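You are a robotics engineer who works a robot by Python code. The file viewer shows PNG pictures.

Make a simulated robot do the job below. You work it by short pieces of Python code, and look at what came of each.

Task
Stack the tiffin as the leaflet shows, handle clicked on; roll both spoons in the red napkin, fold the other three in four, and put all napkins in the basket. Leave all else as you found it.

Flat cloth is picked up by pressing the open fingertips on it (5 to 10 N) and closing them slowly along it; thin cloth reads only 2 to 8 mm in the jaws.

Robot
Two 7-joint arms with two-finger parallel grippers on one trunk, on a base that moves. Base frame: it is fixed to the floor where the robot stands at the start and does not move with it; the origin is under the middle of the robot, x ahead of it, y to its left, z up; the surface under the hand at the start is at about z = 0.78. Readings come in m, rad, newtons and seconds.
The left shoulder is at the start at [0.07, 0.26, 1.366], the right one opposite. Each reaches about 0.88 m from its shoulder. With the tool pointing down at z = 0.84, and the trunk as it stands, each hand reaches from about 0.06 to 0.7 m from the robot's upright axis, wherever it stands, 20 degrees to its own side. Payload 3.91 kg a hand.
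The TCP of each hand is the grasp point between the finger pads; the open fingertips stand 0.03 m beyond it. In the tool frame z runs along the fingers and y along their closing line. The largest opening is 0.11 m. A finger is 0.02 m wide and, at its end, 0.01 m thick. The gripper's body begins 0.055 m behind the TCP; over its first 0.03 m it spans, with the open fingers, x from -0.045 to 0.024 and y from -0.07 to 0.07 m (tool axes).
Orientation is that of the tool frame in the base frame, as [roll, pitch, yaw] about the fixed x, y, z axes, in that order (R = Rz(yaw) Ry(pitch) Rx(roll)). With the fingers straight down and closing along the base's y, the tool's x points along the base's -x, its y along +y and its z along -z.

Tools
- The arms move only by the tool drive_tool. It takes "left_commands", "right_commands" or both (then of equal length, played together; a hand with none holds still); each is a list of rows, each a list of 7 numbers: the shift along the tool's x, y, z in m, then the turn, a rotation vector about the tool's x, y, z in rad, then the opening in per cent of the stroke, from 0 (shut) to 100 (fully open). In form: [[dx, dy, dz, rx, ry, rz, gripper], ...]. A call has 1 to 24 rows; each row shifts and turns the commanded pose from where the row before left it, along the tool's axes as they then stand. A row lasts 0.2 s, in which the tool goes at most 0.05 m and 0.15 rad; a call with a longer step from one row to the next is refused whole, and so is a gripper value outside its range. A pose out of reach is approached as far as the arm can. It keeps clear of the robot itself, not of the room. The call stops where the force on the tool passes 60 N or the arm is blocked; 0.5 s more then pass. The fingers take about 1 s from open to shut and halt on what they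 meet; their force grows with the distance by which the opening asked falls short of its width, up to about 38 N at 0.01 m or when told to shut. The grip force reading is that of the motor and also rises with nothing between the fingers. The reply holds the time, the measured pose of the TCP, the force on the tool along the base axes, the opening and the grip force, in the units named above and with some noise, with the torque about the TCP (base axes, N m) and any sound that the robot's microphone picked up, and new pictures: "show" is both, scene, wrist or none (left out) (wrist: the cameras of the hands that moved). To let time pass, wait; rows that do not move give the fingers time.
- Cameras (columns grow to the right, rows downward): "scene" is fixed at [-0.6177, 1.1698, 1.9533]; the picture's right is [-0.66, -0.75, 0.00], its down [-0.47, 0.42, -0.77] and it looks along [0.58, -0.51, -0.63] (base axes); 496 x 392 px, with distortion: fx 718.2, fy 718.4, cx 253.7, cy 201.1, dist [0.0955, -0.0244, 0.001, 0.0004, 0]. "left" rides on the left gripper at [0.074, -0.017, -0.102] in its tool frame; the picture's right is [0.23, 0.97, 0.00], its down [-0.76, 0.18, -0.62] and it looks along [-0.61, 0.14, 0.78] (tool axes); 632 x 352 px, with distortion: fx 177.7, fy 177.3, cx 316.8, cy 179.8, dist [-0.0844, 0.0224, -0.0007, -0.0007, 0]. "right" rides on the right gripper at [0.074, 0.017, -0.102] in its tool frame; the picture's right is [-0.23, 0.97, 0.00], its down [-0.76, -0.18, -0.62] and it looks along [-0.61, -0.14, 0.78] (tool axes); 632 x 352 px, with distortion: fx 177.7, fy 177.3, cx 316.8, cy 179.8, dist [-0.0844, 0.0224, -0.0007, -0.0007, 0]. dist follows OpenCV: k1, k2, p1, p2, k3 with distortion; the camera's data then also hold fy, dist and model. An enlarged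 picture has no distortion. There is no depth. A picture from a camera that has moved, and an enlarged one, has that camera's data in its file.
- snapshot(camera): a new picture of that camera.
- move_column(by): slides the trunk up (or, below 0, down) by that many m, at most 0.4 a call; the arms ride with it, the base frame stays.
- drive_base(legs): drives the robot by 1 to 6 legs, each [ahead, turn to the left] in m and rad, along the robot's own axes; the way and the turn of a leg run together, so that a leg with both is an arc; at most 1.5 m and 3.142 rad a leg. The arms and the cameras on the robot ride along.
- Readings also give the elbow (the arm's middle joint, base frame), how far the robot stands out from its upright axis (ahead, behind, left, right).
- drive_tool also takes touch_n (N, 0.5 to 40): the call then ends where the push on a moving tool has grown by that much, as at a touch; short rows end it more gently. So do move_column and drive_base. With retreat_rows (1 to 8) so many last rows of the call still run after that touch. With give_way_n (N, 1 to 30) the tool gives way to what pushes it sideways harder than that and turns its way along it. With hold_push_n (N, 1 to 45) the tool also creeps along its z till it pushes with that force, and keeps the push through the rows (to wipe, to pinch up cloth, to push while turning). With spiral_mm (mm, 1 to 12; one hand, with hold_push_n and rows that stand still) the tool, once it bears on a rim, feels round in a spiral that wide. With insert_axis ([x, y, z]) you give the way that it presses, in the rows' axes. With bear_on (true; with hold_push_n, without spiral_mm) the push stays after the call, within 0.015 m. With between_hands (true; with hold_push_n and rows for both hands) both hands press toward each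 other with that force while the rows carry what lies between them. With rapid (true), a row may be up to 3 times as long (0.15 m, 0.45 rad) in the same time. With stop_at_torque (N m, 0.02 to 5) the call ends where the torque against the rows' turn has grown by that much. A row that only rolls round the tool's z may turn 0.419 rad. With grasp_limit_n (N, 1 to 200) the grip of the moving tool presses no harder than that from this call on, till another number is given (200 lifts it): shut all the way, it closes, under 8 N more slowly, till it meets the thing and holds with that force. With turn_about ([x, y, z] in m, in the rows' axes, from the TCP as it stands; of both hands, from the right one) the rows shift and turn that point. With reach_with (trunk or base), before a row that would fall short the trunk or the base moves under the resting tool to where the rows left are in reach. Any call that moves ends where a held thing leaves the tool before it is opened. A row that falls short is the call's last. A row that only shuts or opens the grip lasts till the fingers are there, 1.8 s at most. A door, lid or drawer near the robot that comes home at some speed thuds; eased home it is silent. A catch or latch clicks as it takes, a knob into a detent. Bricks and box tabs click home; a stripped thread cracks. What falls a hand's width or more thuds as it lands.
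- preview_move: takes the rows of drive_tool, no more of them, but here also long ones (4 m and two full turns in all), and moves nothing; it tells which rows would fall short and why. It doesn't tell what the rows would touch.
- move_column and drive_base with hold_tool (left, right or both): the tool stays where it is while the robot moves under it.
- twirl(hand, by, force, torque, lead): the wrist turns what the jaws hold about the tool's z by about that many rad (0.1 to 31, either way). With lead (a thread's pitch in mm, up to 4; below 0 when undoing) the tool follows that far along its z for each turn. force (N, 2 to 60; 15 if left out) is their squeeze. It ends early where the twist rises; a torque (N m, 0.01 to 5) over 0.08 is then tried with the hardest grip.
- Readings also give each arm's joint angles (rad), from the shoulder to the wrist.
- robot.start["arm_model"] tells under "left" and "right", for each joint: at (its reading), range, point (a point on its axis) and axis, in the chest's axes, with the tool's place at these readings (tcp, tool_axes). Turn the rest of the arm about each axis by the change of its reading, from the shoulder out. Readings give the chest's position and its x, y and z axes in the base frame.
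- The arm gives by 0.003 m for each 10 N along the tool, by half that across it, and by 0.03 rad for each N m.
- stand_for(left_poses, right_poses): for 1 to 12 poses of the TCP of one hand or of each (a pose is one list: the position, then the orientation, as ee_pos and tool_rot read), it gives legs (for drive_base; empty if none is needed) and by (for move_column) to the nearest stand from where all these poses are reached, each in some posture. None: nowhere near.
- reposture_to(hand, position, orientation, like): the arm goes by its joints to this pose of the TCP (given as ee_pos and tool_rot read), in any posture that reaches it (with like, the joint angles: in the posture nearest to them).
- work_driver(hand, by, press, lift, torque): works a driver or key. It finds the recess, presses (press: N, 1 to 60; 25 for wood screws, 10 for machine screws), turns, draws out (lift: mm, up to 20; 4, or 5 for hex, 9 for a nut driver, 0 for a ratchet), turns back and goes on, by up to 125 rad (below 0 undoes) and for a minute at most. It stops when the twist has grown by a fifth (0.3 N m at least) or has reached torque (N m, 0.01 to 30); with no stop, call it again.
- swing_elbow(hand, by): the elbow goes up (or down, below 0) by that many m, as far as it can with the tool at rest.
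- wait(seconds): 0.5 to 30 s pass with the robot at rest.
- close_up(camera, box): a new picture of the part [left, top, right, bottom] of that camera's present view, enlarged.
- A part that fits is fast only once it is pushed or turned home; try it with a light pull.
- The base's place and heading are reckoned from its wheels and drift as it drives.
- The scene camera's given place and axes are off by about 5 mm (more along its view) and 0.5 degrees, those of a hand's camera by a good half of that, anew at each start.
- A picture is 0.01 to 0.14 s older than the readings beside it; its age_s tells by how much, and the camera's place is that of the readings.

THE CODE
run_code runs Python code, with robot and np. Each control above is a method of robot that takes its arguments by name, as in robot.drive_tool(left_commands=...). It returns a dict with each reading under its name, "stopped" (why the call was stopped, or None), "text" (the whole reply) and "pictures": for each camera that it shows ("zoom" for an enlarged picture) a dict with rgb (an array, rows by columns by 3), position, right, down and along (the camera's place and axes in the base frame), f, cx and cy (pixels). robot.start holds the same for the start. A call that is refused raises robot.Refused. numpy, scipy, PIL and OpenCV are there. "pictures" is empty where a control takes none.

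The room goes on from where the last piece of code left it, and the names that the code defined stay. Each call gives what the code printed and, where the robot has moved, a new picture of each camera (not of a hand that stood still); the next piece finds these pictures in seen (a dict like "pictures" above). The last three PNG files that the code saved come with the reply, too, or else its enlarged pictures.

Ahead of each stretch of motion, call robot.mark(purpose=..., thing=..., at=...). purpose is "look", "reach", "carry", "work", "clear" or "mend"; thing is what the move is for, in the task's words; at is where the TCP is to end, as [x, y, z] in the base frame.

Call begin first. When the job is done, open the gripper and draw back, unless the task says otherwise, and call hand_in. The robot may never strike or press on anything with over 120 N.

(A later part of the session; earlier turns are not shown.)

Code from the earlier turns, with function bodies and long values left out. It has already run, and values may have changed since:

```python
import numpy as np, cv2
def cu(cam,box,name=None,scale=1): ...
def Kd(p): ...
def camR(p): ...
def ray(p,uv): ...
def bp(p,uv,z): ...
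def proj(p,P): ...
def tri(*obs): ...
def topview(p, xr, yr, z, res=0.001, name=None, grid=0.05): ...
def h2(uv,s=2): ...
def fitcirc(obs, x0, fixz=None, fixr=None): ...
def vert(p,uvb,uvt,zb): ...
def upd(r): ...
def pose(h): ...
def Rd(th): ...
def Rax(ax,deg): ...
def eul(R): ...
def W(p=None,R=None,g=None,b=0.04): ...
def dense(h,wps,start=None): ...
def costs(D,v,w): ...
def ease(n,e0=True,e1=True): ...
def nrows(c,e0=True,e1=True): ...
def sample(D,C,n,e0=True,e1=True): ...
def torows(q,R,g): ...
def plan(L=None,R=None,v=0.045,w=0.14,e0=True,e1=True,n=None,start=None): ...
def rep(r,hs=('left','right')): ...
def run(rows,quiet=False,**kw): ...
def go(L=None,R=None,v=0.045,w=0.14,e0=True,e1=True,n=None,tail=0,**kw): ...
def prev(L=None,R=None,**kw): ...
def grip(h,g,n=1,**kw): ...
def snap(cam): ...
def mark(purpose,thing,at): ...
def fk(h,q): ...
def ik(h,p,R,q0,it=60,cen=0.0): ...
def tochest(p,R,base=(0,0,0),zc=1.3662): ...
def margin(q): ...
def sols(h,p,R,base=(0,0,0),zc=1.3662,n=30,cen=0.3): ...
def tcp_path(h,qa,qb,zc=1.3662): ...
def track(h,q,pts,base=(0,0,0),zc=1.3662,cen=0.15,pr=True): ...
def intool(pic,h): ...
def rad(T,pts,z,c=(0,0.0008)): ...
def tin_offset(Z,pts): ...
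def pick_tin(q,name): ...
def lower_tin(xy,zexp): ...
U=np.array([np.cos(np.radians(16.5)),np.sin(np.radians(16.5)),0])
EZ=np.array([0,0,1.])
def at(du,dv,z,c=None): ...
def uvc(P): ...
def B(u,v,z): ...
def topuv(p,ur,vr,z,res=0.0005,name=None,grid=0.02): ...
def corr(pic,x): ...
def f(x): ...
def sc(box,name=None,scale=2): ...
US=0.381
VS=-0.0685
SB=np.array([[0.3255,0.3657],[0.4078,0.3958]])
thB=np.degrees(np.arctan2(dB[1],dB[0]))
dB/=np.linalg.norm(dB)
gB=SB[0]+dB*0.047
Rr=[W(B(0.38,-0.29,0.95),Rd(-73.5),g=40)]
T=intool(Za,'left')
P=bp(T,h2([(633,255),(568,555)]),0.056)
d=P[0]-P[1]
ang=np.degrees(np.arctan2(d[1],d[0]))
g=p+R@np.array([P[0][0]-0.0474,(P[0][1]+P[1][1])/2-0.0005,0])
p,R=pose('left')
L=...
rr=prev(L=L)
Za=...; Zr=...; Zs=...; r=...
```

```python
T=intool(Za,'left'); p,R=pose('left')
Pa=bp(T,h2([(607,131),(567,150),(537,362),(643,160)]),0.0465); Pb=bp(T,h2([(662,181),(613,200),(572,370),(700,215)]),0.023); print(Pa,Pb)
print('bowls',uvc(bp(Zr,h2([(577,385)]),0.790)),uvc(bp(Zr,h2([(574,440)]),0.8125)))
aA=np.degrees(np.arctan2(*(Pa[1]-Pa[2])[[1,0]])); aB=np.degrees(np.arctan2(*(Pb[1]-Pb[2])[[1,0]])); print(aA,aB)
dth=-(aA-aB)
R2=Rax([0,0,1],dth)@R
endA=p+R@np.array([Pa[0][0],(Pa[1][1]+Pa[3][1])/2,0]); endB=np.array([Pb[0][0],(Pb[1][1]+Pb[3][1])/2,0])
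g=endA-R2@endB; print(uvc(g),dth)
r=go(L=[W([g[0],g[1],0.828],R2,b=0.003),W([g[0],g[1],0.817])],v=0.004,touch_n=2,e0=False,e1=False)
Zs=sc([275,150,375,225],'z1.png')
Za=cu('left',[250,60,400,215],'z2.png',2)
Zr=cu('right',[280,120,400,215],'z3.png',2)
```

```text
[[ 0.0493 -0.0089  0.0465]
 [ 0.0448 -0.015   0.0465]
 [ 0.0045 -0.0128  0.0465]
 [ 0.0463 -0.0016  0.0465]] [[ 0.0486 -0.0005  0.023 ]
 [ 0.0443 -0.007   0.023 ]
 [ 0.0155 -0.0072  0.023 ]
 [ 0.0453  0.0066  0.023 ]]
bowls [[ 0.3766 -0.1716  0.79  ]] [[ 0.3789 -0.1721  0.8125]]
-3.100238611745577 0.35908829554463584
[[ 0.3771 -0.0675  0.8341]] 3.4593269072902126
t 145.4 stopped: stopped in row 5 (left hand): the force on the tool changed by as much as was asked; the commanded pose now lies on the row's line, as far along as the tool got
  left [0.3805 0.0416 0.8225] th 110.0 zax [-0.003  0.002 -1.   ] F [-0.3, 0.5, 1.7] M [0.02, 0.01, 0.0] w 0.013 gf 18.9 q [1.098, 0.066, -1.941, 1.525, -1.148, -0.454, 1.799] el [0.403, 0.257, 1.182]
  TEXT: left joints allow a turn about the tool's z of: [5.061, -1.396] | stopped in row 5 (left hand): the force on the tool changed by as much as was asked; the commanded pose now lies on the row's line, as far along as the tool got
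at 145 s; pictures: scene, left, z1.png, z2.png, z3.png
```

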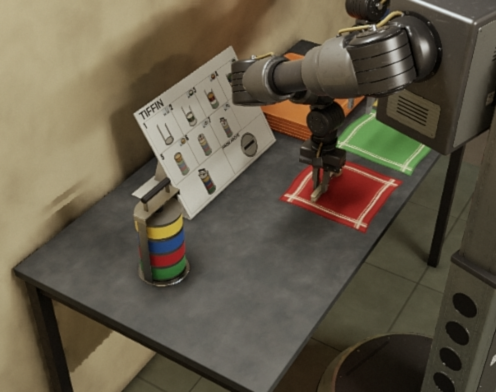

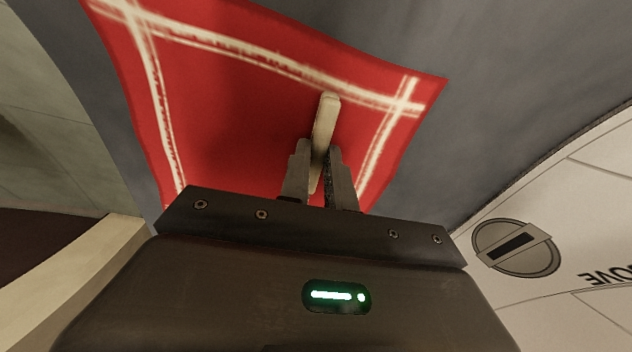

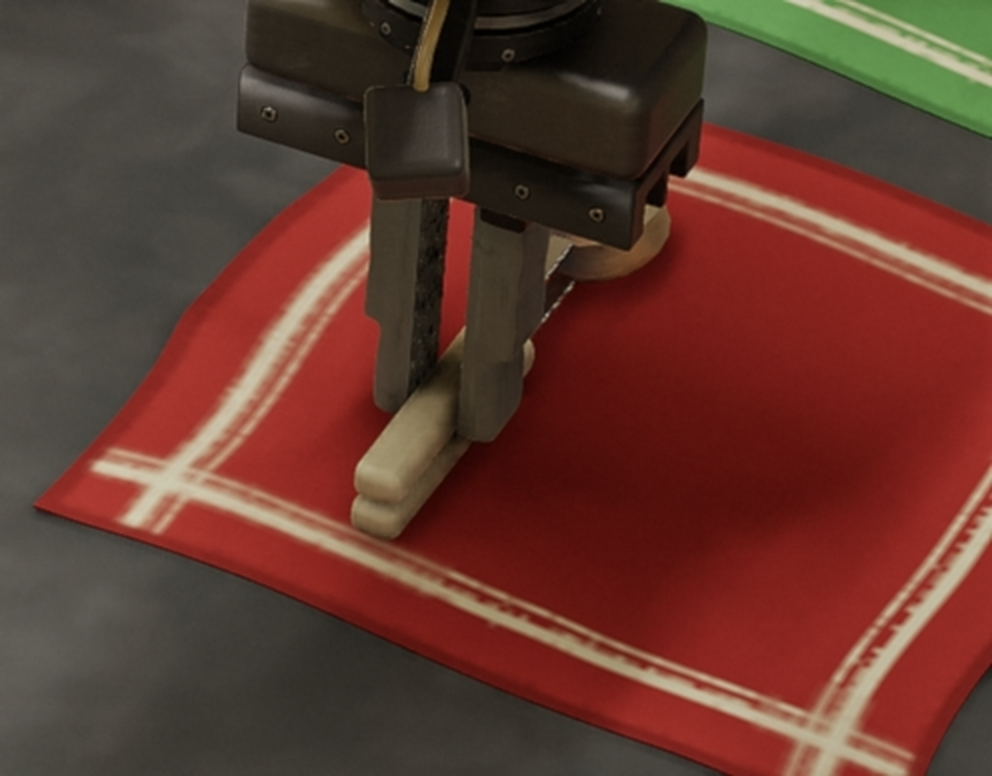

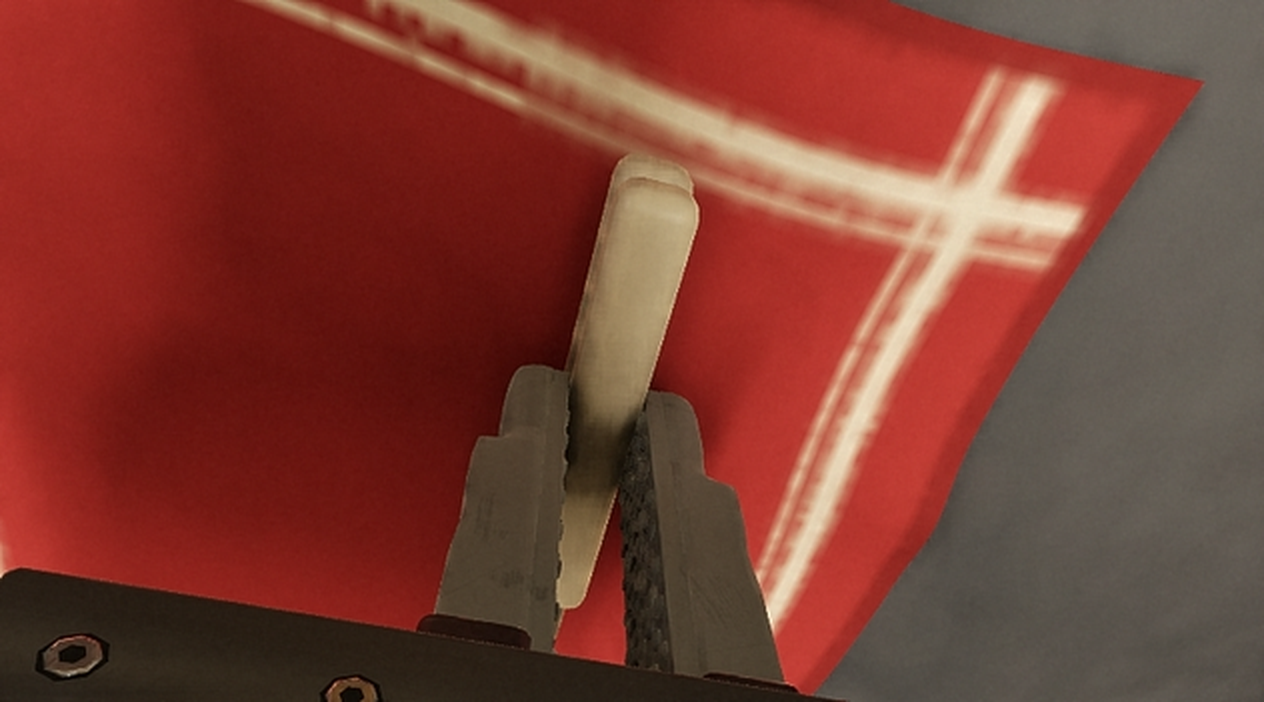

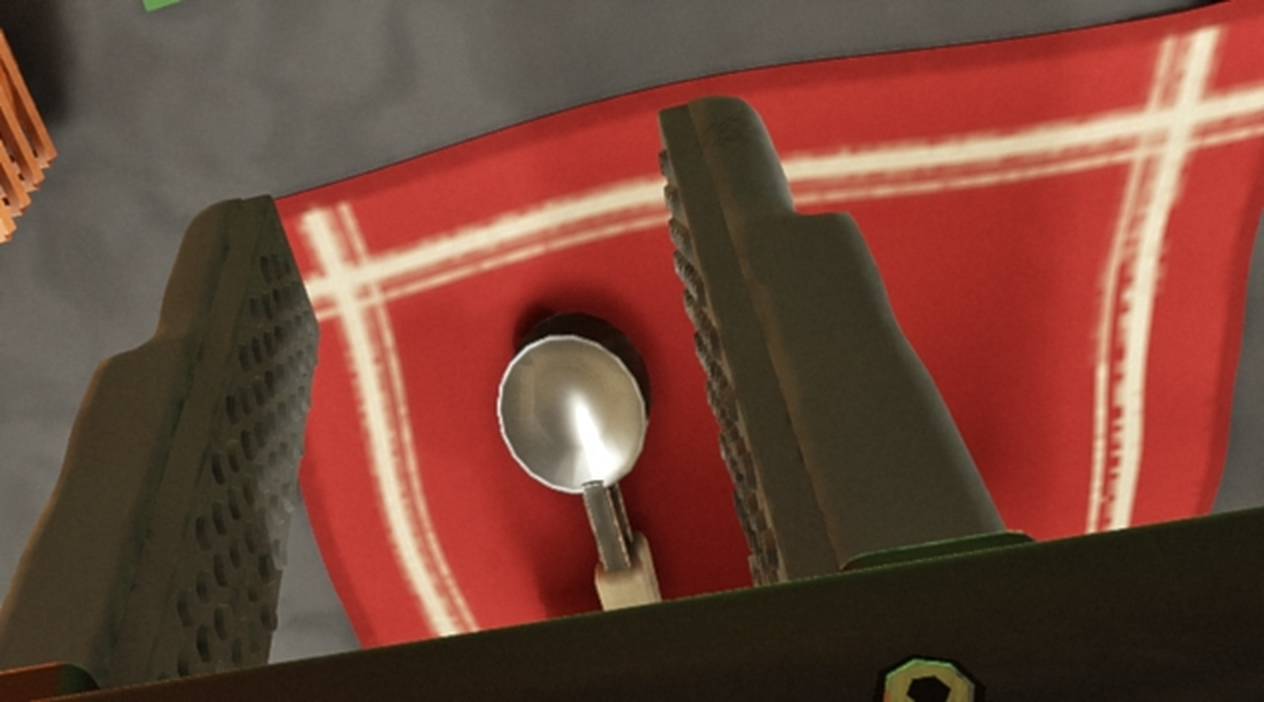

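```python
mark('clear','right spoon',B(0.377,-0.067,0.86))
r=grip('left',24,quiet=True)
p,R=pose('left')
L=[W(p+EZ*0.035,b=0.015),W(B(0.441,-0.04,0.857),Rd(107),g=22,b=0.015),W(B(0.441,-0.04,0.83))]
Rr=[W(B(0.442,-0.20,0.89),Rd(-73),g=22,b=0.04),W(B(0.443,-0.185,0.83))]
rr=prev(L=L,R=Rr,v=0.03)
if 'fall short' not in rr['text']:
    mark('reach','red napkin',B(0.442,-0.11,0.811))
    r=go(L=L,R=Rr,v=0.03)
    Zs=sc([265,135,415,245],'z1.png')
    Za=cu('left',[200,40,440,215],'z2.png',2)
    Zr=cu('right',[200,40,440,215],'z3.png',2)
```

```text
8 rows; every row is in reach
t 148.3 stopped: None
  left [0.4349 0.0873 0.8294] th 107.1 zax [-0.001  0.002 -1.   ] F [-0.1, 0.3, 0.4] M [-0.04, -0.02, 0.0] w 0.023 gf 0.1 q [1.145, 0.173, -1.916, 1.461, -1.108, -0.37, 1.574] el [0.41, 0.296, 1.2]
  right [ 0.4774 -0.0518  0.8297] th -72.8 zax [ 0.001 -0.002 -1.   ] F [-0.1, -0.3, 0.0] M [0.04, 0.0, -0.01] w 0.0238 gf 0.0 q [1.175, 0.042, -1.939, 1.222, -1.079, -0.246, 0.892] el [0.416, -0.247, 1.209]
  TEXT: left joints allow a turn about the tool's z of: [4.887, -1.571] | right joints allow a turn about the tool's z of: [2.443, -4.189]
at 148 s; pictures: scene, right, left, z1.png, z2.png, z3.png
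```

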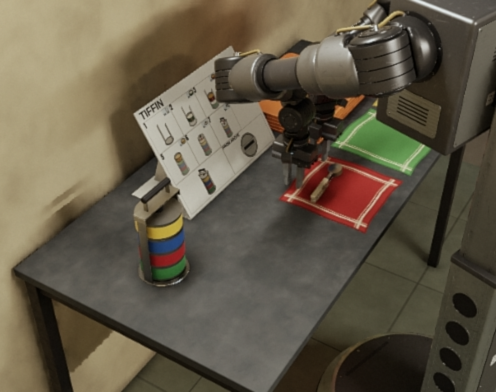

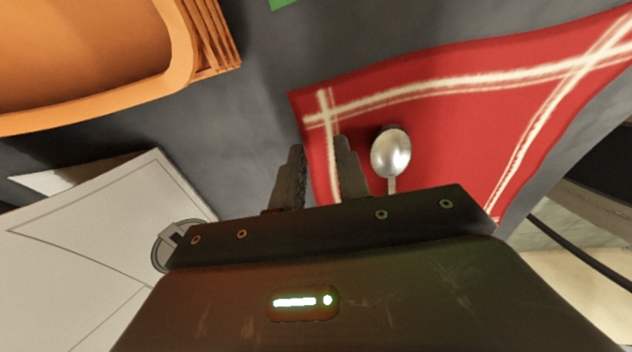

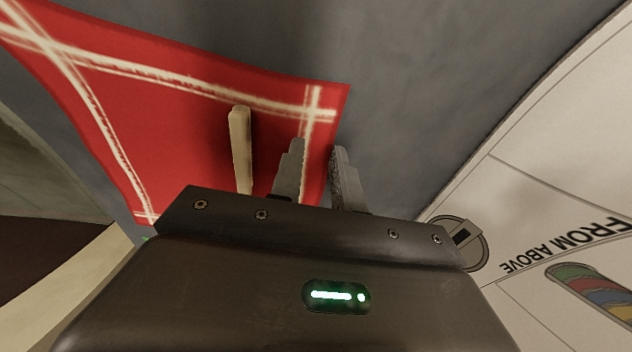

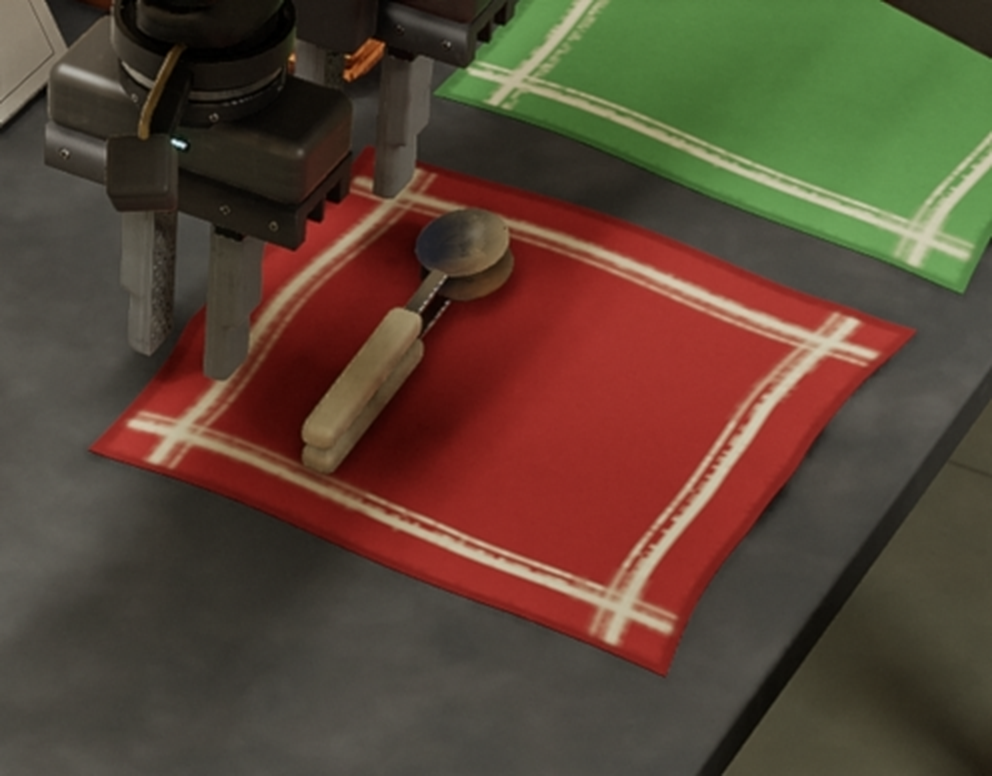

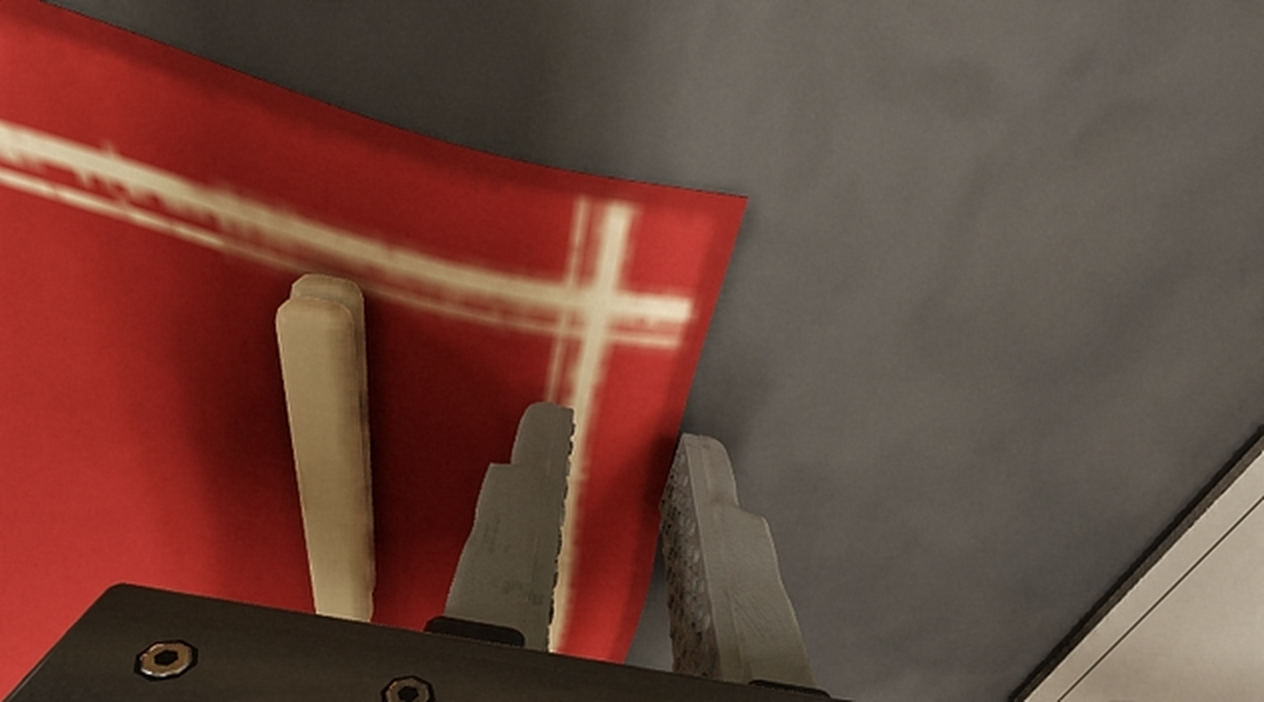

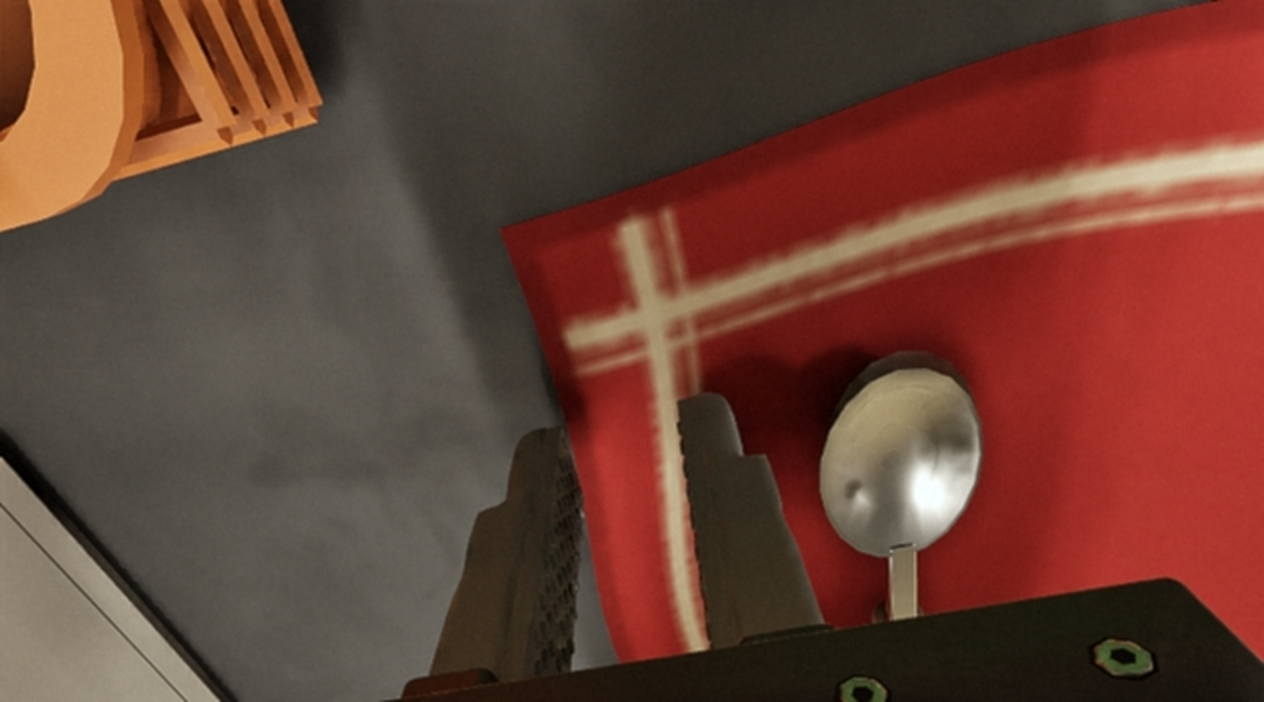

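```python
Tl=intool(Za,'left'); Tr=intool(Zr,'right')
El=bp(Tl,h2([(747,197),(685,420),(665,500),(625,660)]),0.050); Er=bp(Tr,h2([(501,230),(563,420),(590,540),(620,660)]),0.050)
print(El,Er); print('right tips',bp(Tr,h2([(566,428),(678,402)]),0.03),'left tips',bp(Tl,h2([(574,407),(682,434)]),0.03))
```

```text
[[ 0.0554  0.0142  0.05  ]
 [ 0.0055  0.0162  0.05  ]
 [-0.0183  0.0177  0.05  ]
 [-0.0813  0.0218  0.05  ]] [[ 0.049  -0.0145  0.05  ]
 [ 0.0046 -0.0138  0.05  ]
 [-0.0327 -0.0166  0.05  ]
 [-0.0823 -0.0194  0.05  ]]
right tips [[ 0.0118 -0.0097  0.03  ]
 [ 0.0123  0.0151  0.03  ]] left tips [[ 0.012  -0.012   0.03  ]
 [ 0.0112  0.0121  0.03  ]]
at 148 s; pictures: none, as the robot has not moved
```

```python
pl,Rl=pose('left'); pr,Rr_=pose('right')
r=go(L=[W([pl[0],pl[1],0.8122],Rd(107))],R=[W([pr[0],pr[1],0.8122],Rd(-73))],v=0.012,quiet=True,grasp_limit_n=200)
def pinch_rows(g0,sgn,nstill=4,step=4.0,keep=1.0):
    rows=[[0,0,0,0,0,0,g0]]*nstill; g=g0
    while g>0:
        g2=g-step if g-step>3 else 0
        rows.append([0,sgn*keep*(g-max(g2,2))*0.0011/2,0,0,0,0,g2]); g=g2
    return rows+[[0,0,0,0,0,0,0]]*2
mark('work','red napkin',B(0.431,-0.11,0.811))
r=run({'left':pinch_rows(22,-1),'right':pinch_rows(22,1)},hold_push_n=6)
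Zs=sc([265,135,365,225],'z1.png')
Za=cu('left',[230,60,410,215],'z2.png',2)
Zr=cu('right',[230,60,410,215],'z3.png',2)
```

```text
t 151.6 stopped: None
  left [0.4246 0.084  0.8113] th 107.3 zax [ 0.008 -0.003 -1.   ] F [1.1, 1.1, 6.0] M [-0.03, -0.03, -0.01] w 0.0 gf 8.9 q [1.103, 0.164, -1.929, 1.436, -1.07, -0.407, 1.555] el [0.403, 0.293, 1.186]
  right [ 0.468  -0.0543  0.8112] th -73.0 zax [ 0.008  0.003 -1.   ] F [1.7, -0.2, 7.0] M [0.03, -0.02, 0.0] w 0.0 gf 9.8 q [1.145, 0.042, -1.976, 1.21, -1.028, -0.262, 0.888] el [0.41, -0.247, 1.199]
  TEXT: left joints allow a turn about the tool's z of: [4.887, -1.745] | right joints allow a turn about the tool's z of: [4.538, -4.189]
at 152 s; pictures: scene, right, left, z1.png, z2.png, z3.png
```

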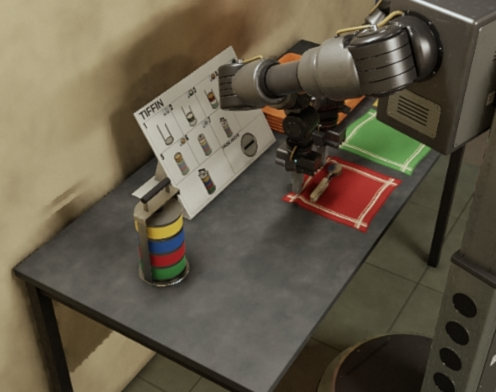

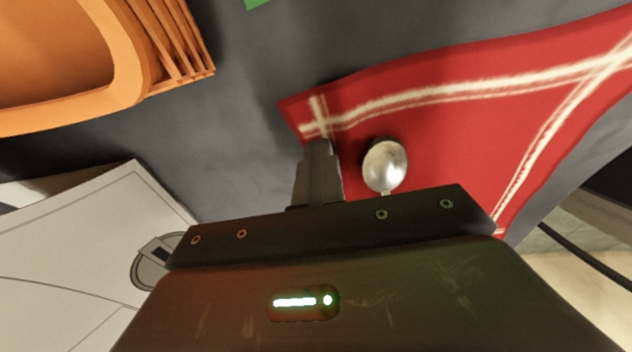

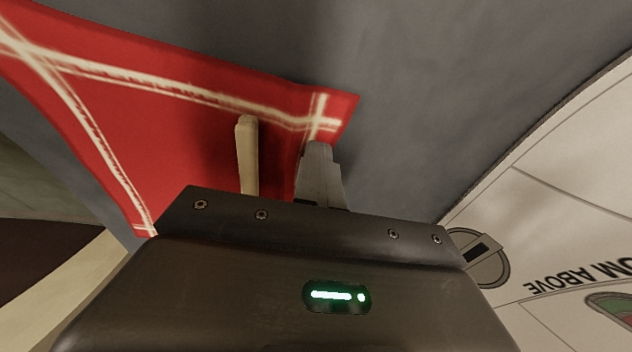

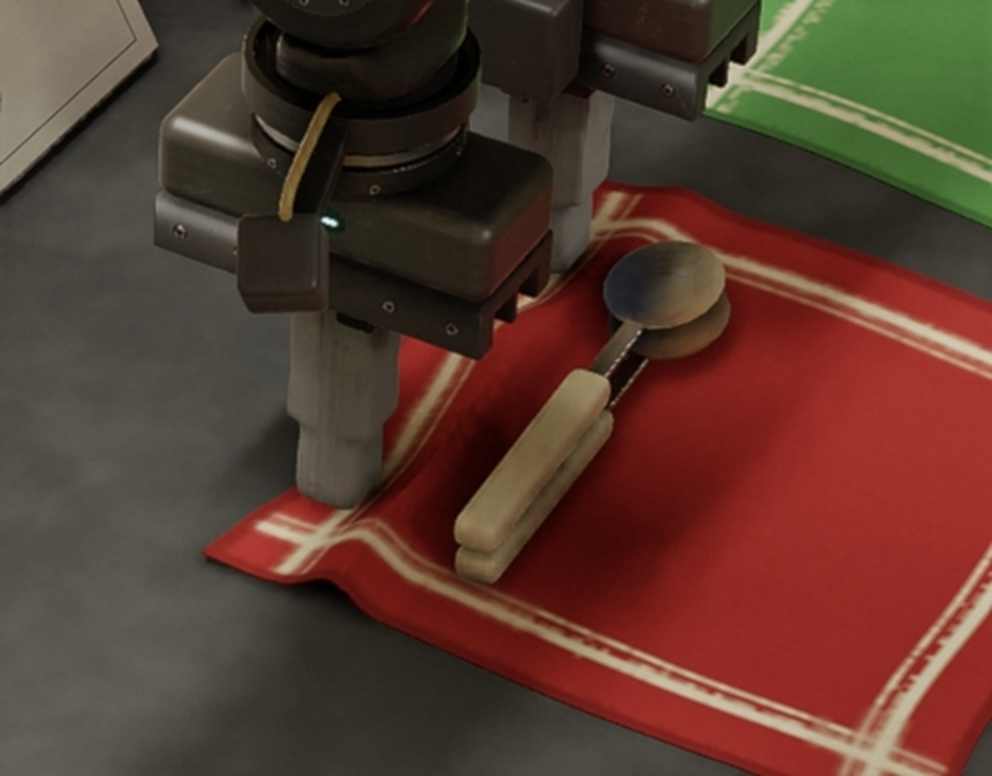

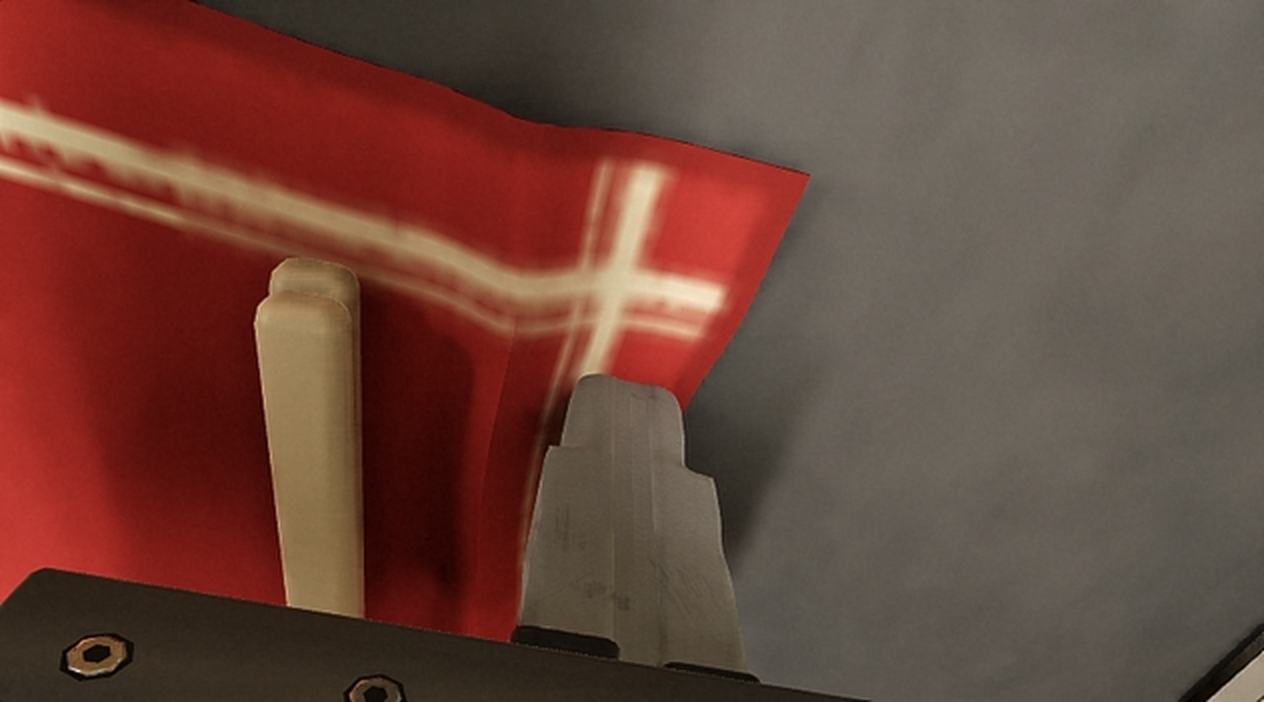

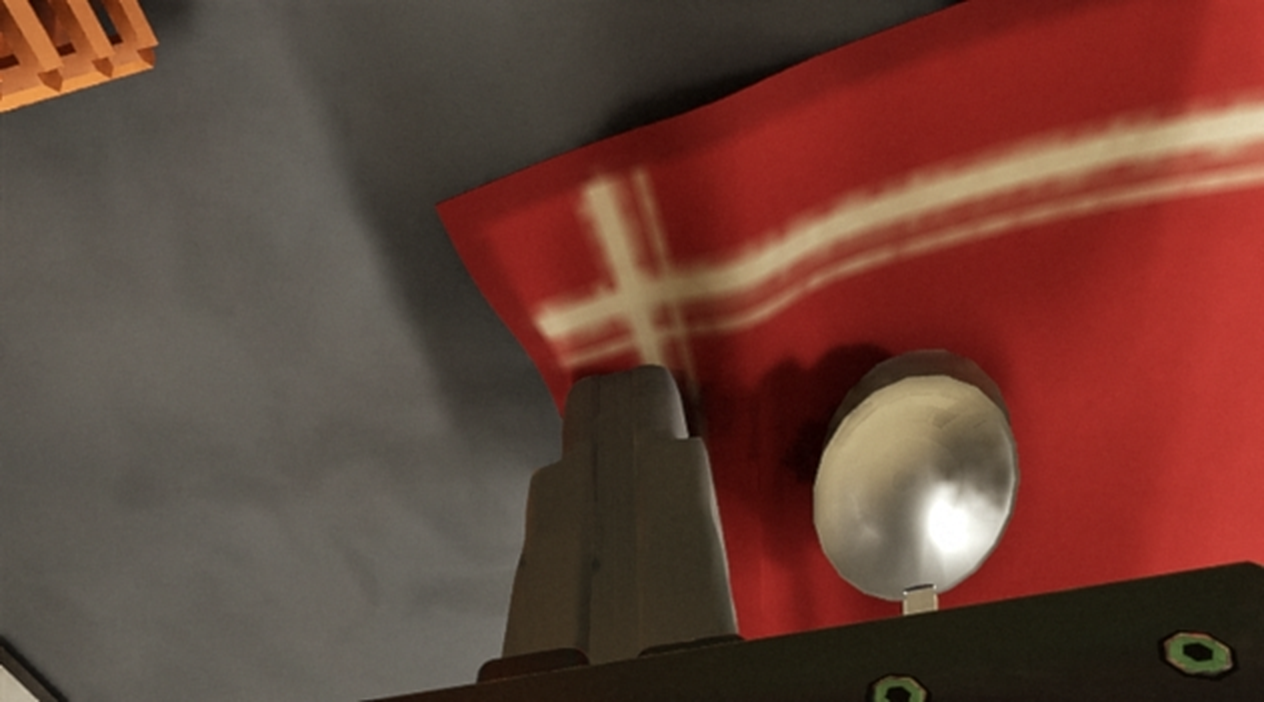

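```python
Zs=sc([272,175,322,215],'z1.png')
Za=cu('left',[270,70,370,150],'z2.png',2)
Zr=cu('right',[270,70,370,150],'z3.png',2)
```

```text
at 152 s; pictures: z1.png, z2.png, z3.png
```

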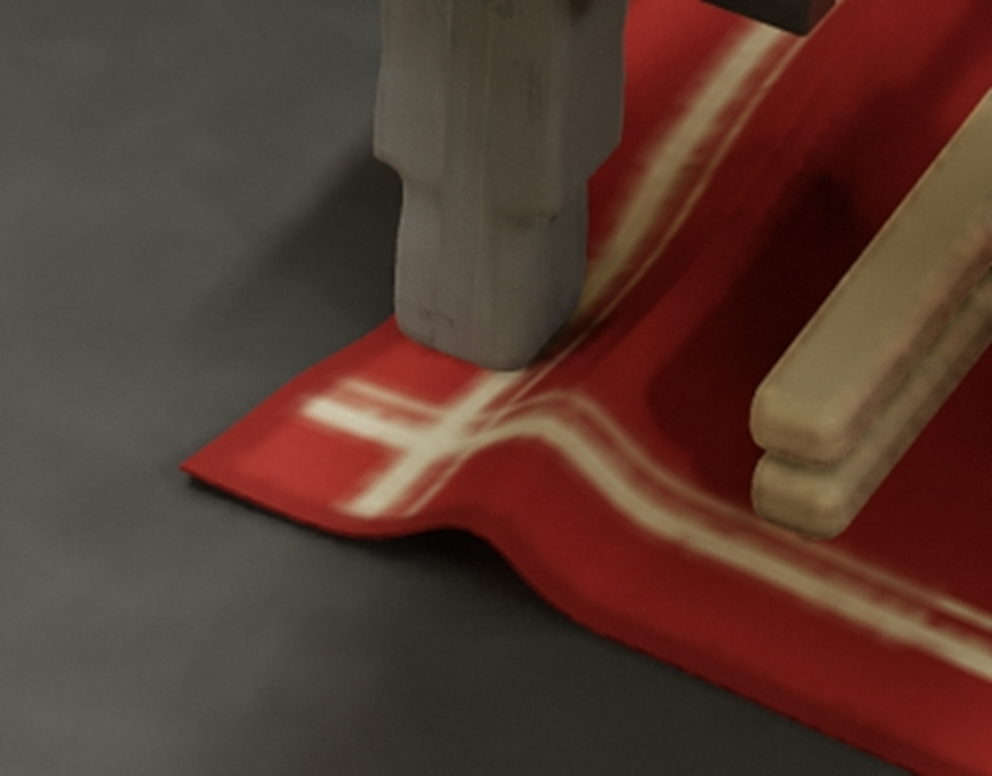

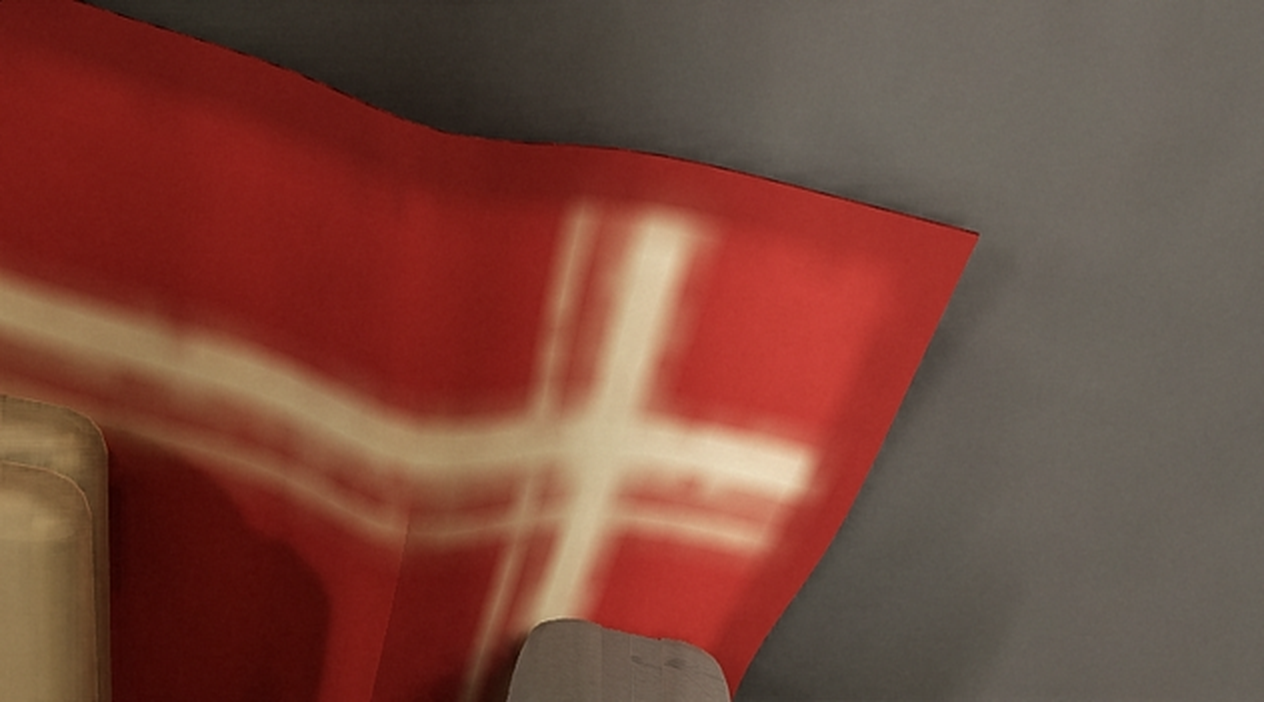

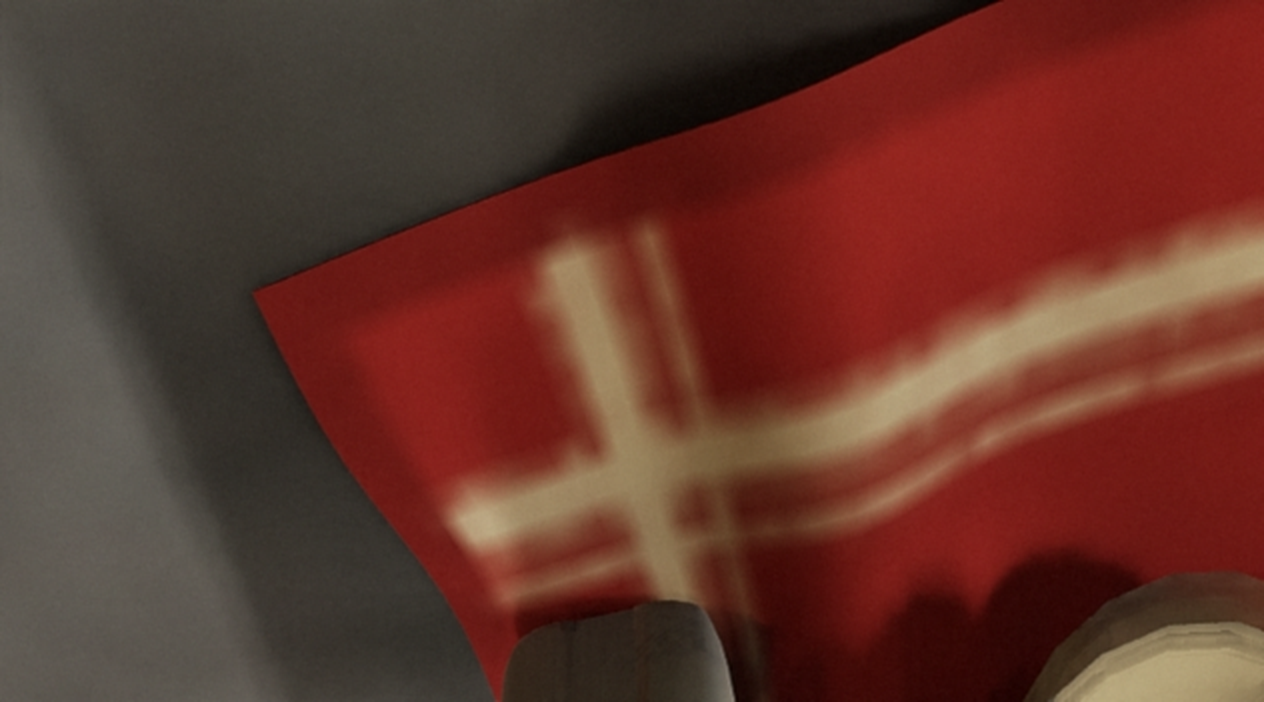

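```python
pl,Rl=pose('left'); pr,Rr_=pose('right')
mark('mend','red napkin',B(0.44,-0.11,0.85))
r=go(L=[W(pl+EZ*0.012,b=0.005),W(pl+EZ*0.04+U*0.005,g=50)],R=[W(pr+EZ*0.012,b=0.005),W(pr+EZ*0.04+U*0.005,g=50)],v=0.015,tail=2)
Zs=sc([265,135,365,225],'z1.png')
Za=cu('left',[200,40,440,215],'z2.png',2)
Zr=cu('right',[200,40,440,215],'z3.png',2)
```

```text
t 153.2 stopped: None
  left [0.4286 0.0856 0.8495] th 107.0 zax [ 0.001  0.002 -1.   ] F [-0.1, 0.3, 0.1] M [-0.03, -0.02, -0.01] w 0.0551 gf 0.0 q [1.164, 0.185, -1.885, 1.538, -1.166, -0.389, 1.632] el [0.413, 0.301, 1.208]
  right [ 0.4723 -0.0538  0.8489] th -73.0 zax [-0.002  0.001 -1.   ] F [0.1, -0.1, -0.1] M [0.02, 0.02, -0.01] w 0.0547 gf 0.0 q [1.208, 0.066, -1.927, 1.307, -1.112, -0.253, 0.951] el [0.421, -0.256, 1.221]
  TEXT: left joints allow a turn about the tool's z of: [4.887, -1.396] | right joints allow a turn about the tool's z of: [2.269, -4.363]
at 153 s; pictures: scene, right, left, z1.png, z2.png, z3.png
```

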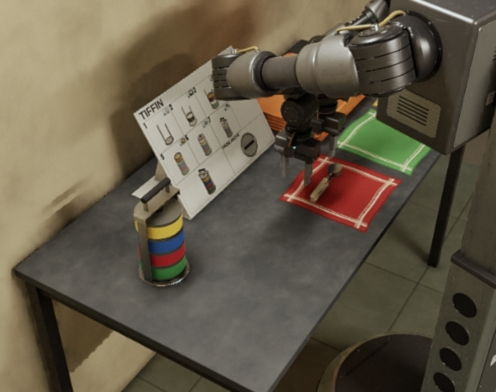

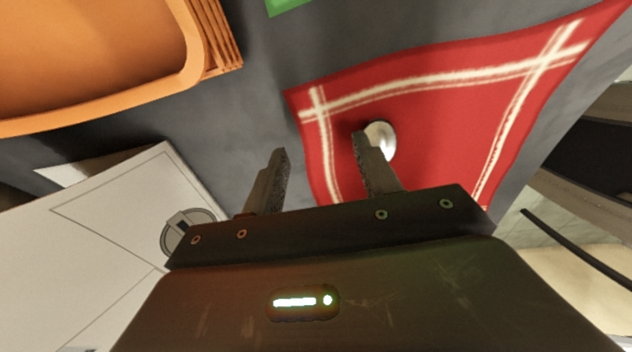

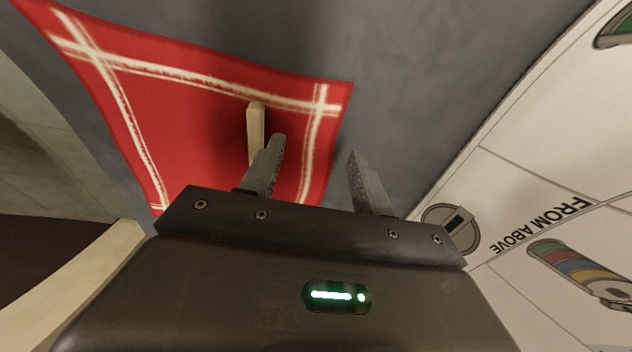

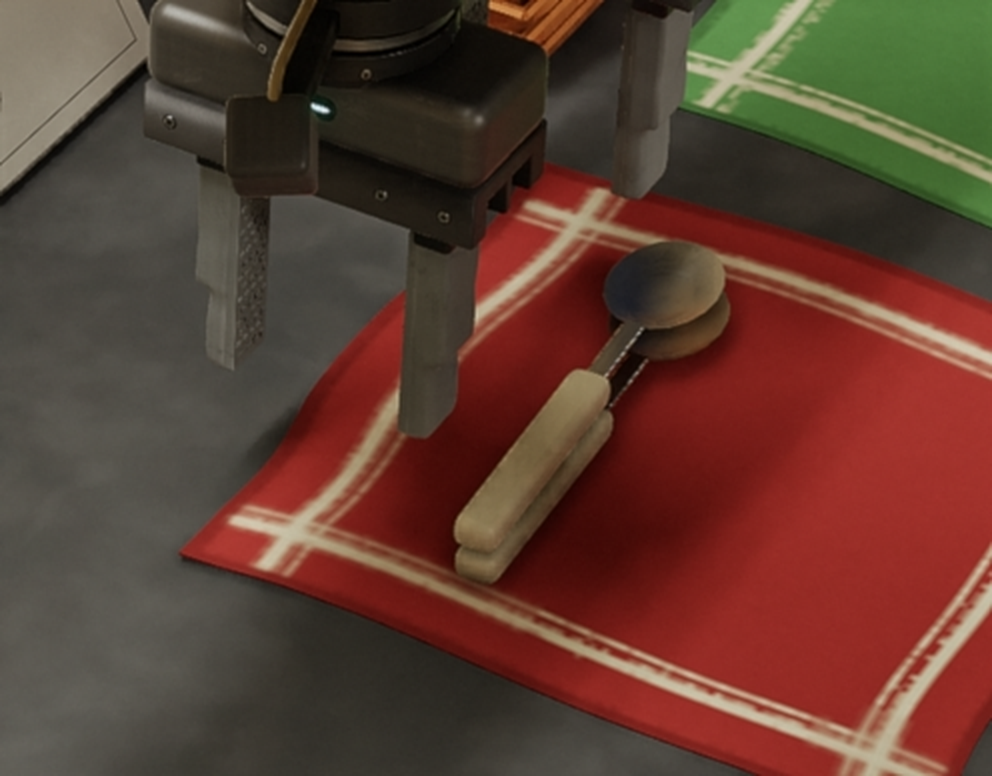

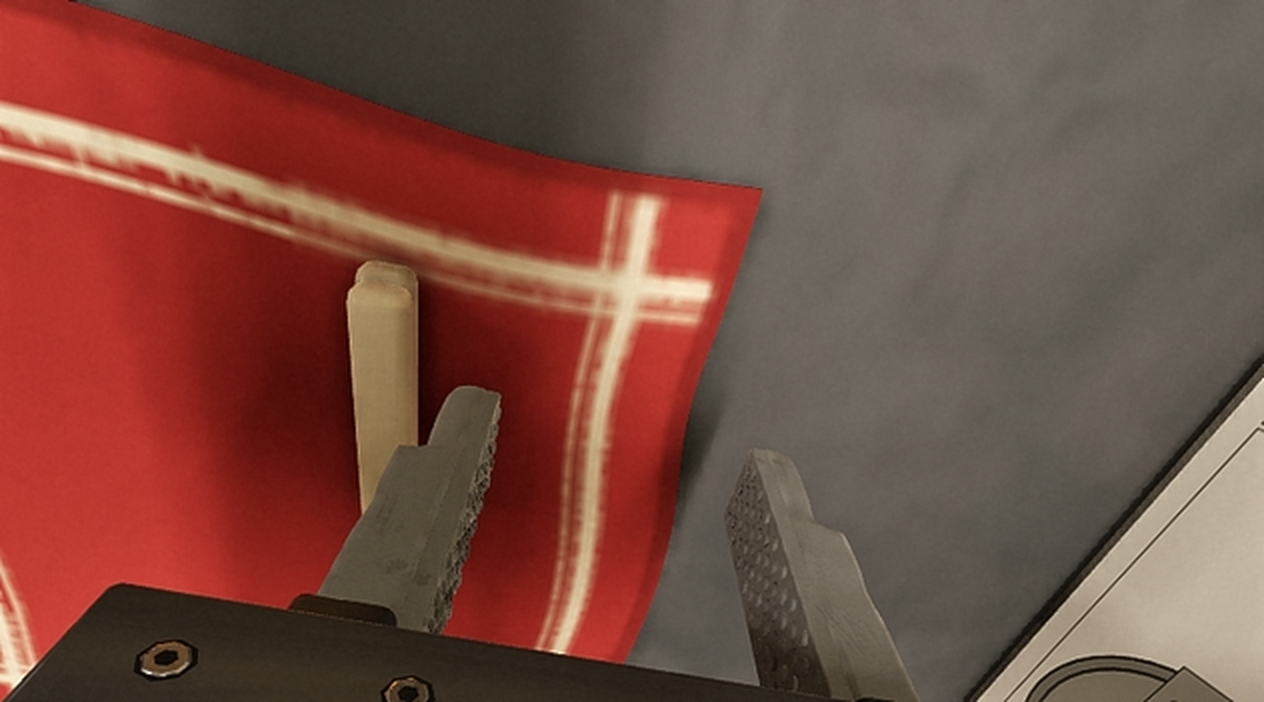

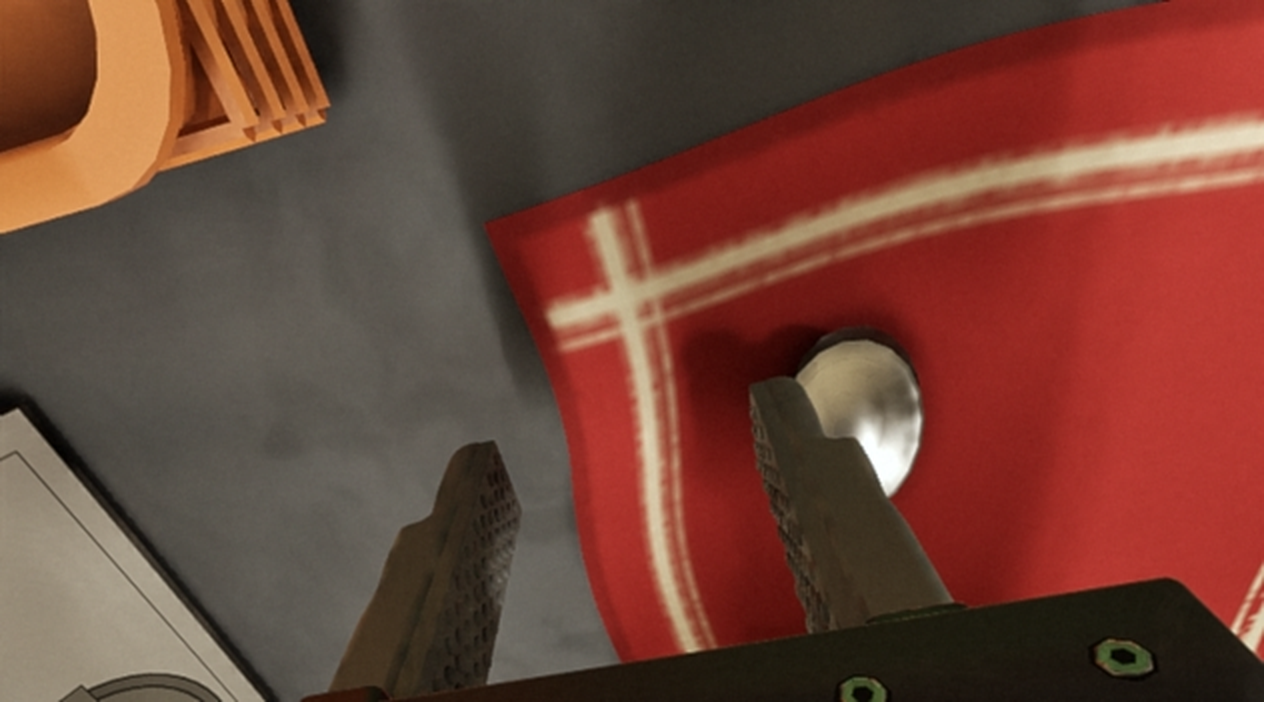

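```python
Zb=sc([245,60,365,160],'z1.png')
Zrb=cu('right',[0,0,300,170],'z2.png',2)
print('corners',uvc(bp(Za,h2([(763,189)]),0.779)),uvc(bp(Zr,h2([(485,222)]),0.779)))
print('scene',uvc(bp(Zs,h2([(180,552)]),0.781)))
Tl=intool(Za,'left'); Tr=intool(Zr,'right')
print(bp(Tl,h2([(763,189),(722,300),(690,410),(640,186),(520,150)]),0.0695),bp(Tr,h2([(485,222),(535,320),(570,450),(600,190),(720,140)]),0.069))
```

```text
corners [[0.4558 0.0157 0.779 ]] [[ 0.4589 -0.2328  0.779 ]]
scene [[0.4546 0.0172 0.781 ]]
[[ 0.0554  0.0211  0.0695]
 [ 0.03    0.02    0.0695]
 [-0.0001  0.0209  0.0695]
 [ 0.0496 -0.0062  0.0695]
 [ 0.0503 -0.0336  0.0695]] [[ 0.0483 -0.0215  0.069 ]
 [ 0.0241 -0.017   0.069 ]
 [-0.0136 -0.0183  0.069 ]
 [ 0.0486  0.0062  0.069 ]
 [ 0.052   0.0339  0.069 ]]
at 153 s; pictures: z1.png, z2.png
```

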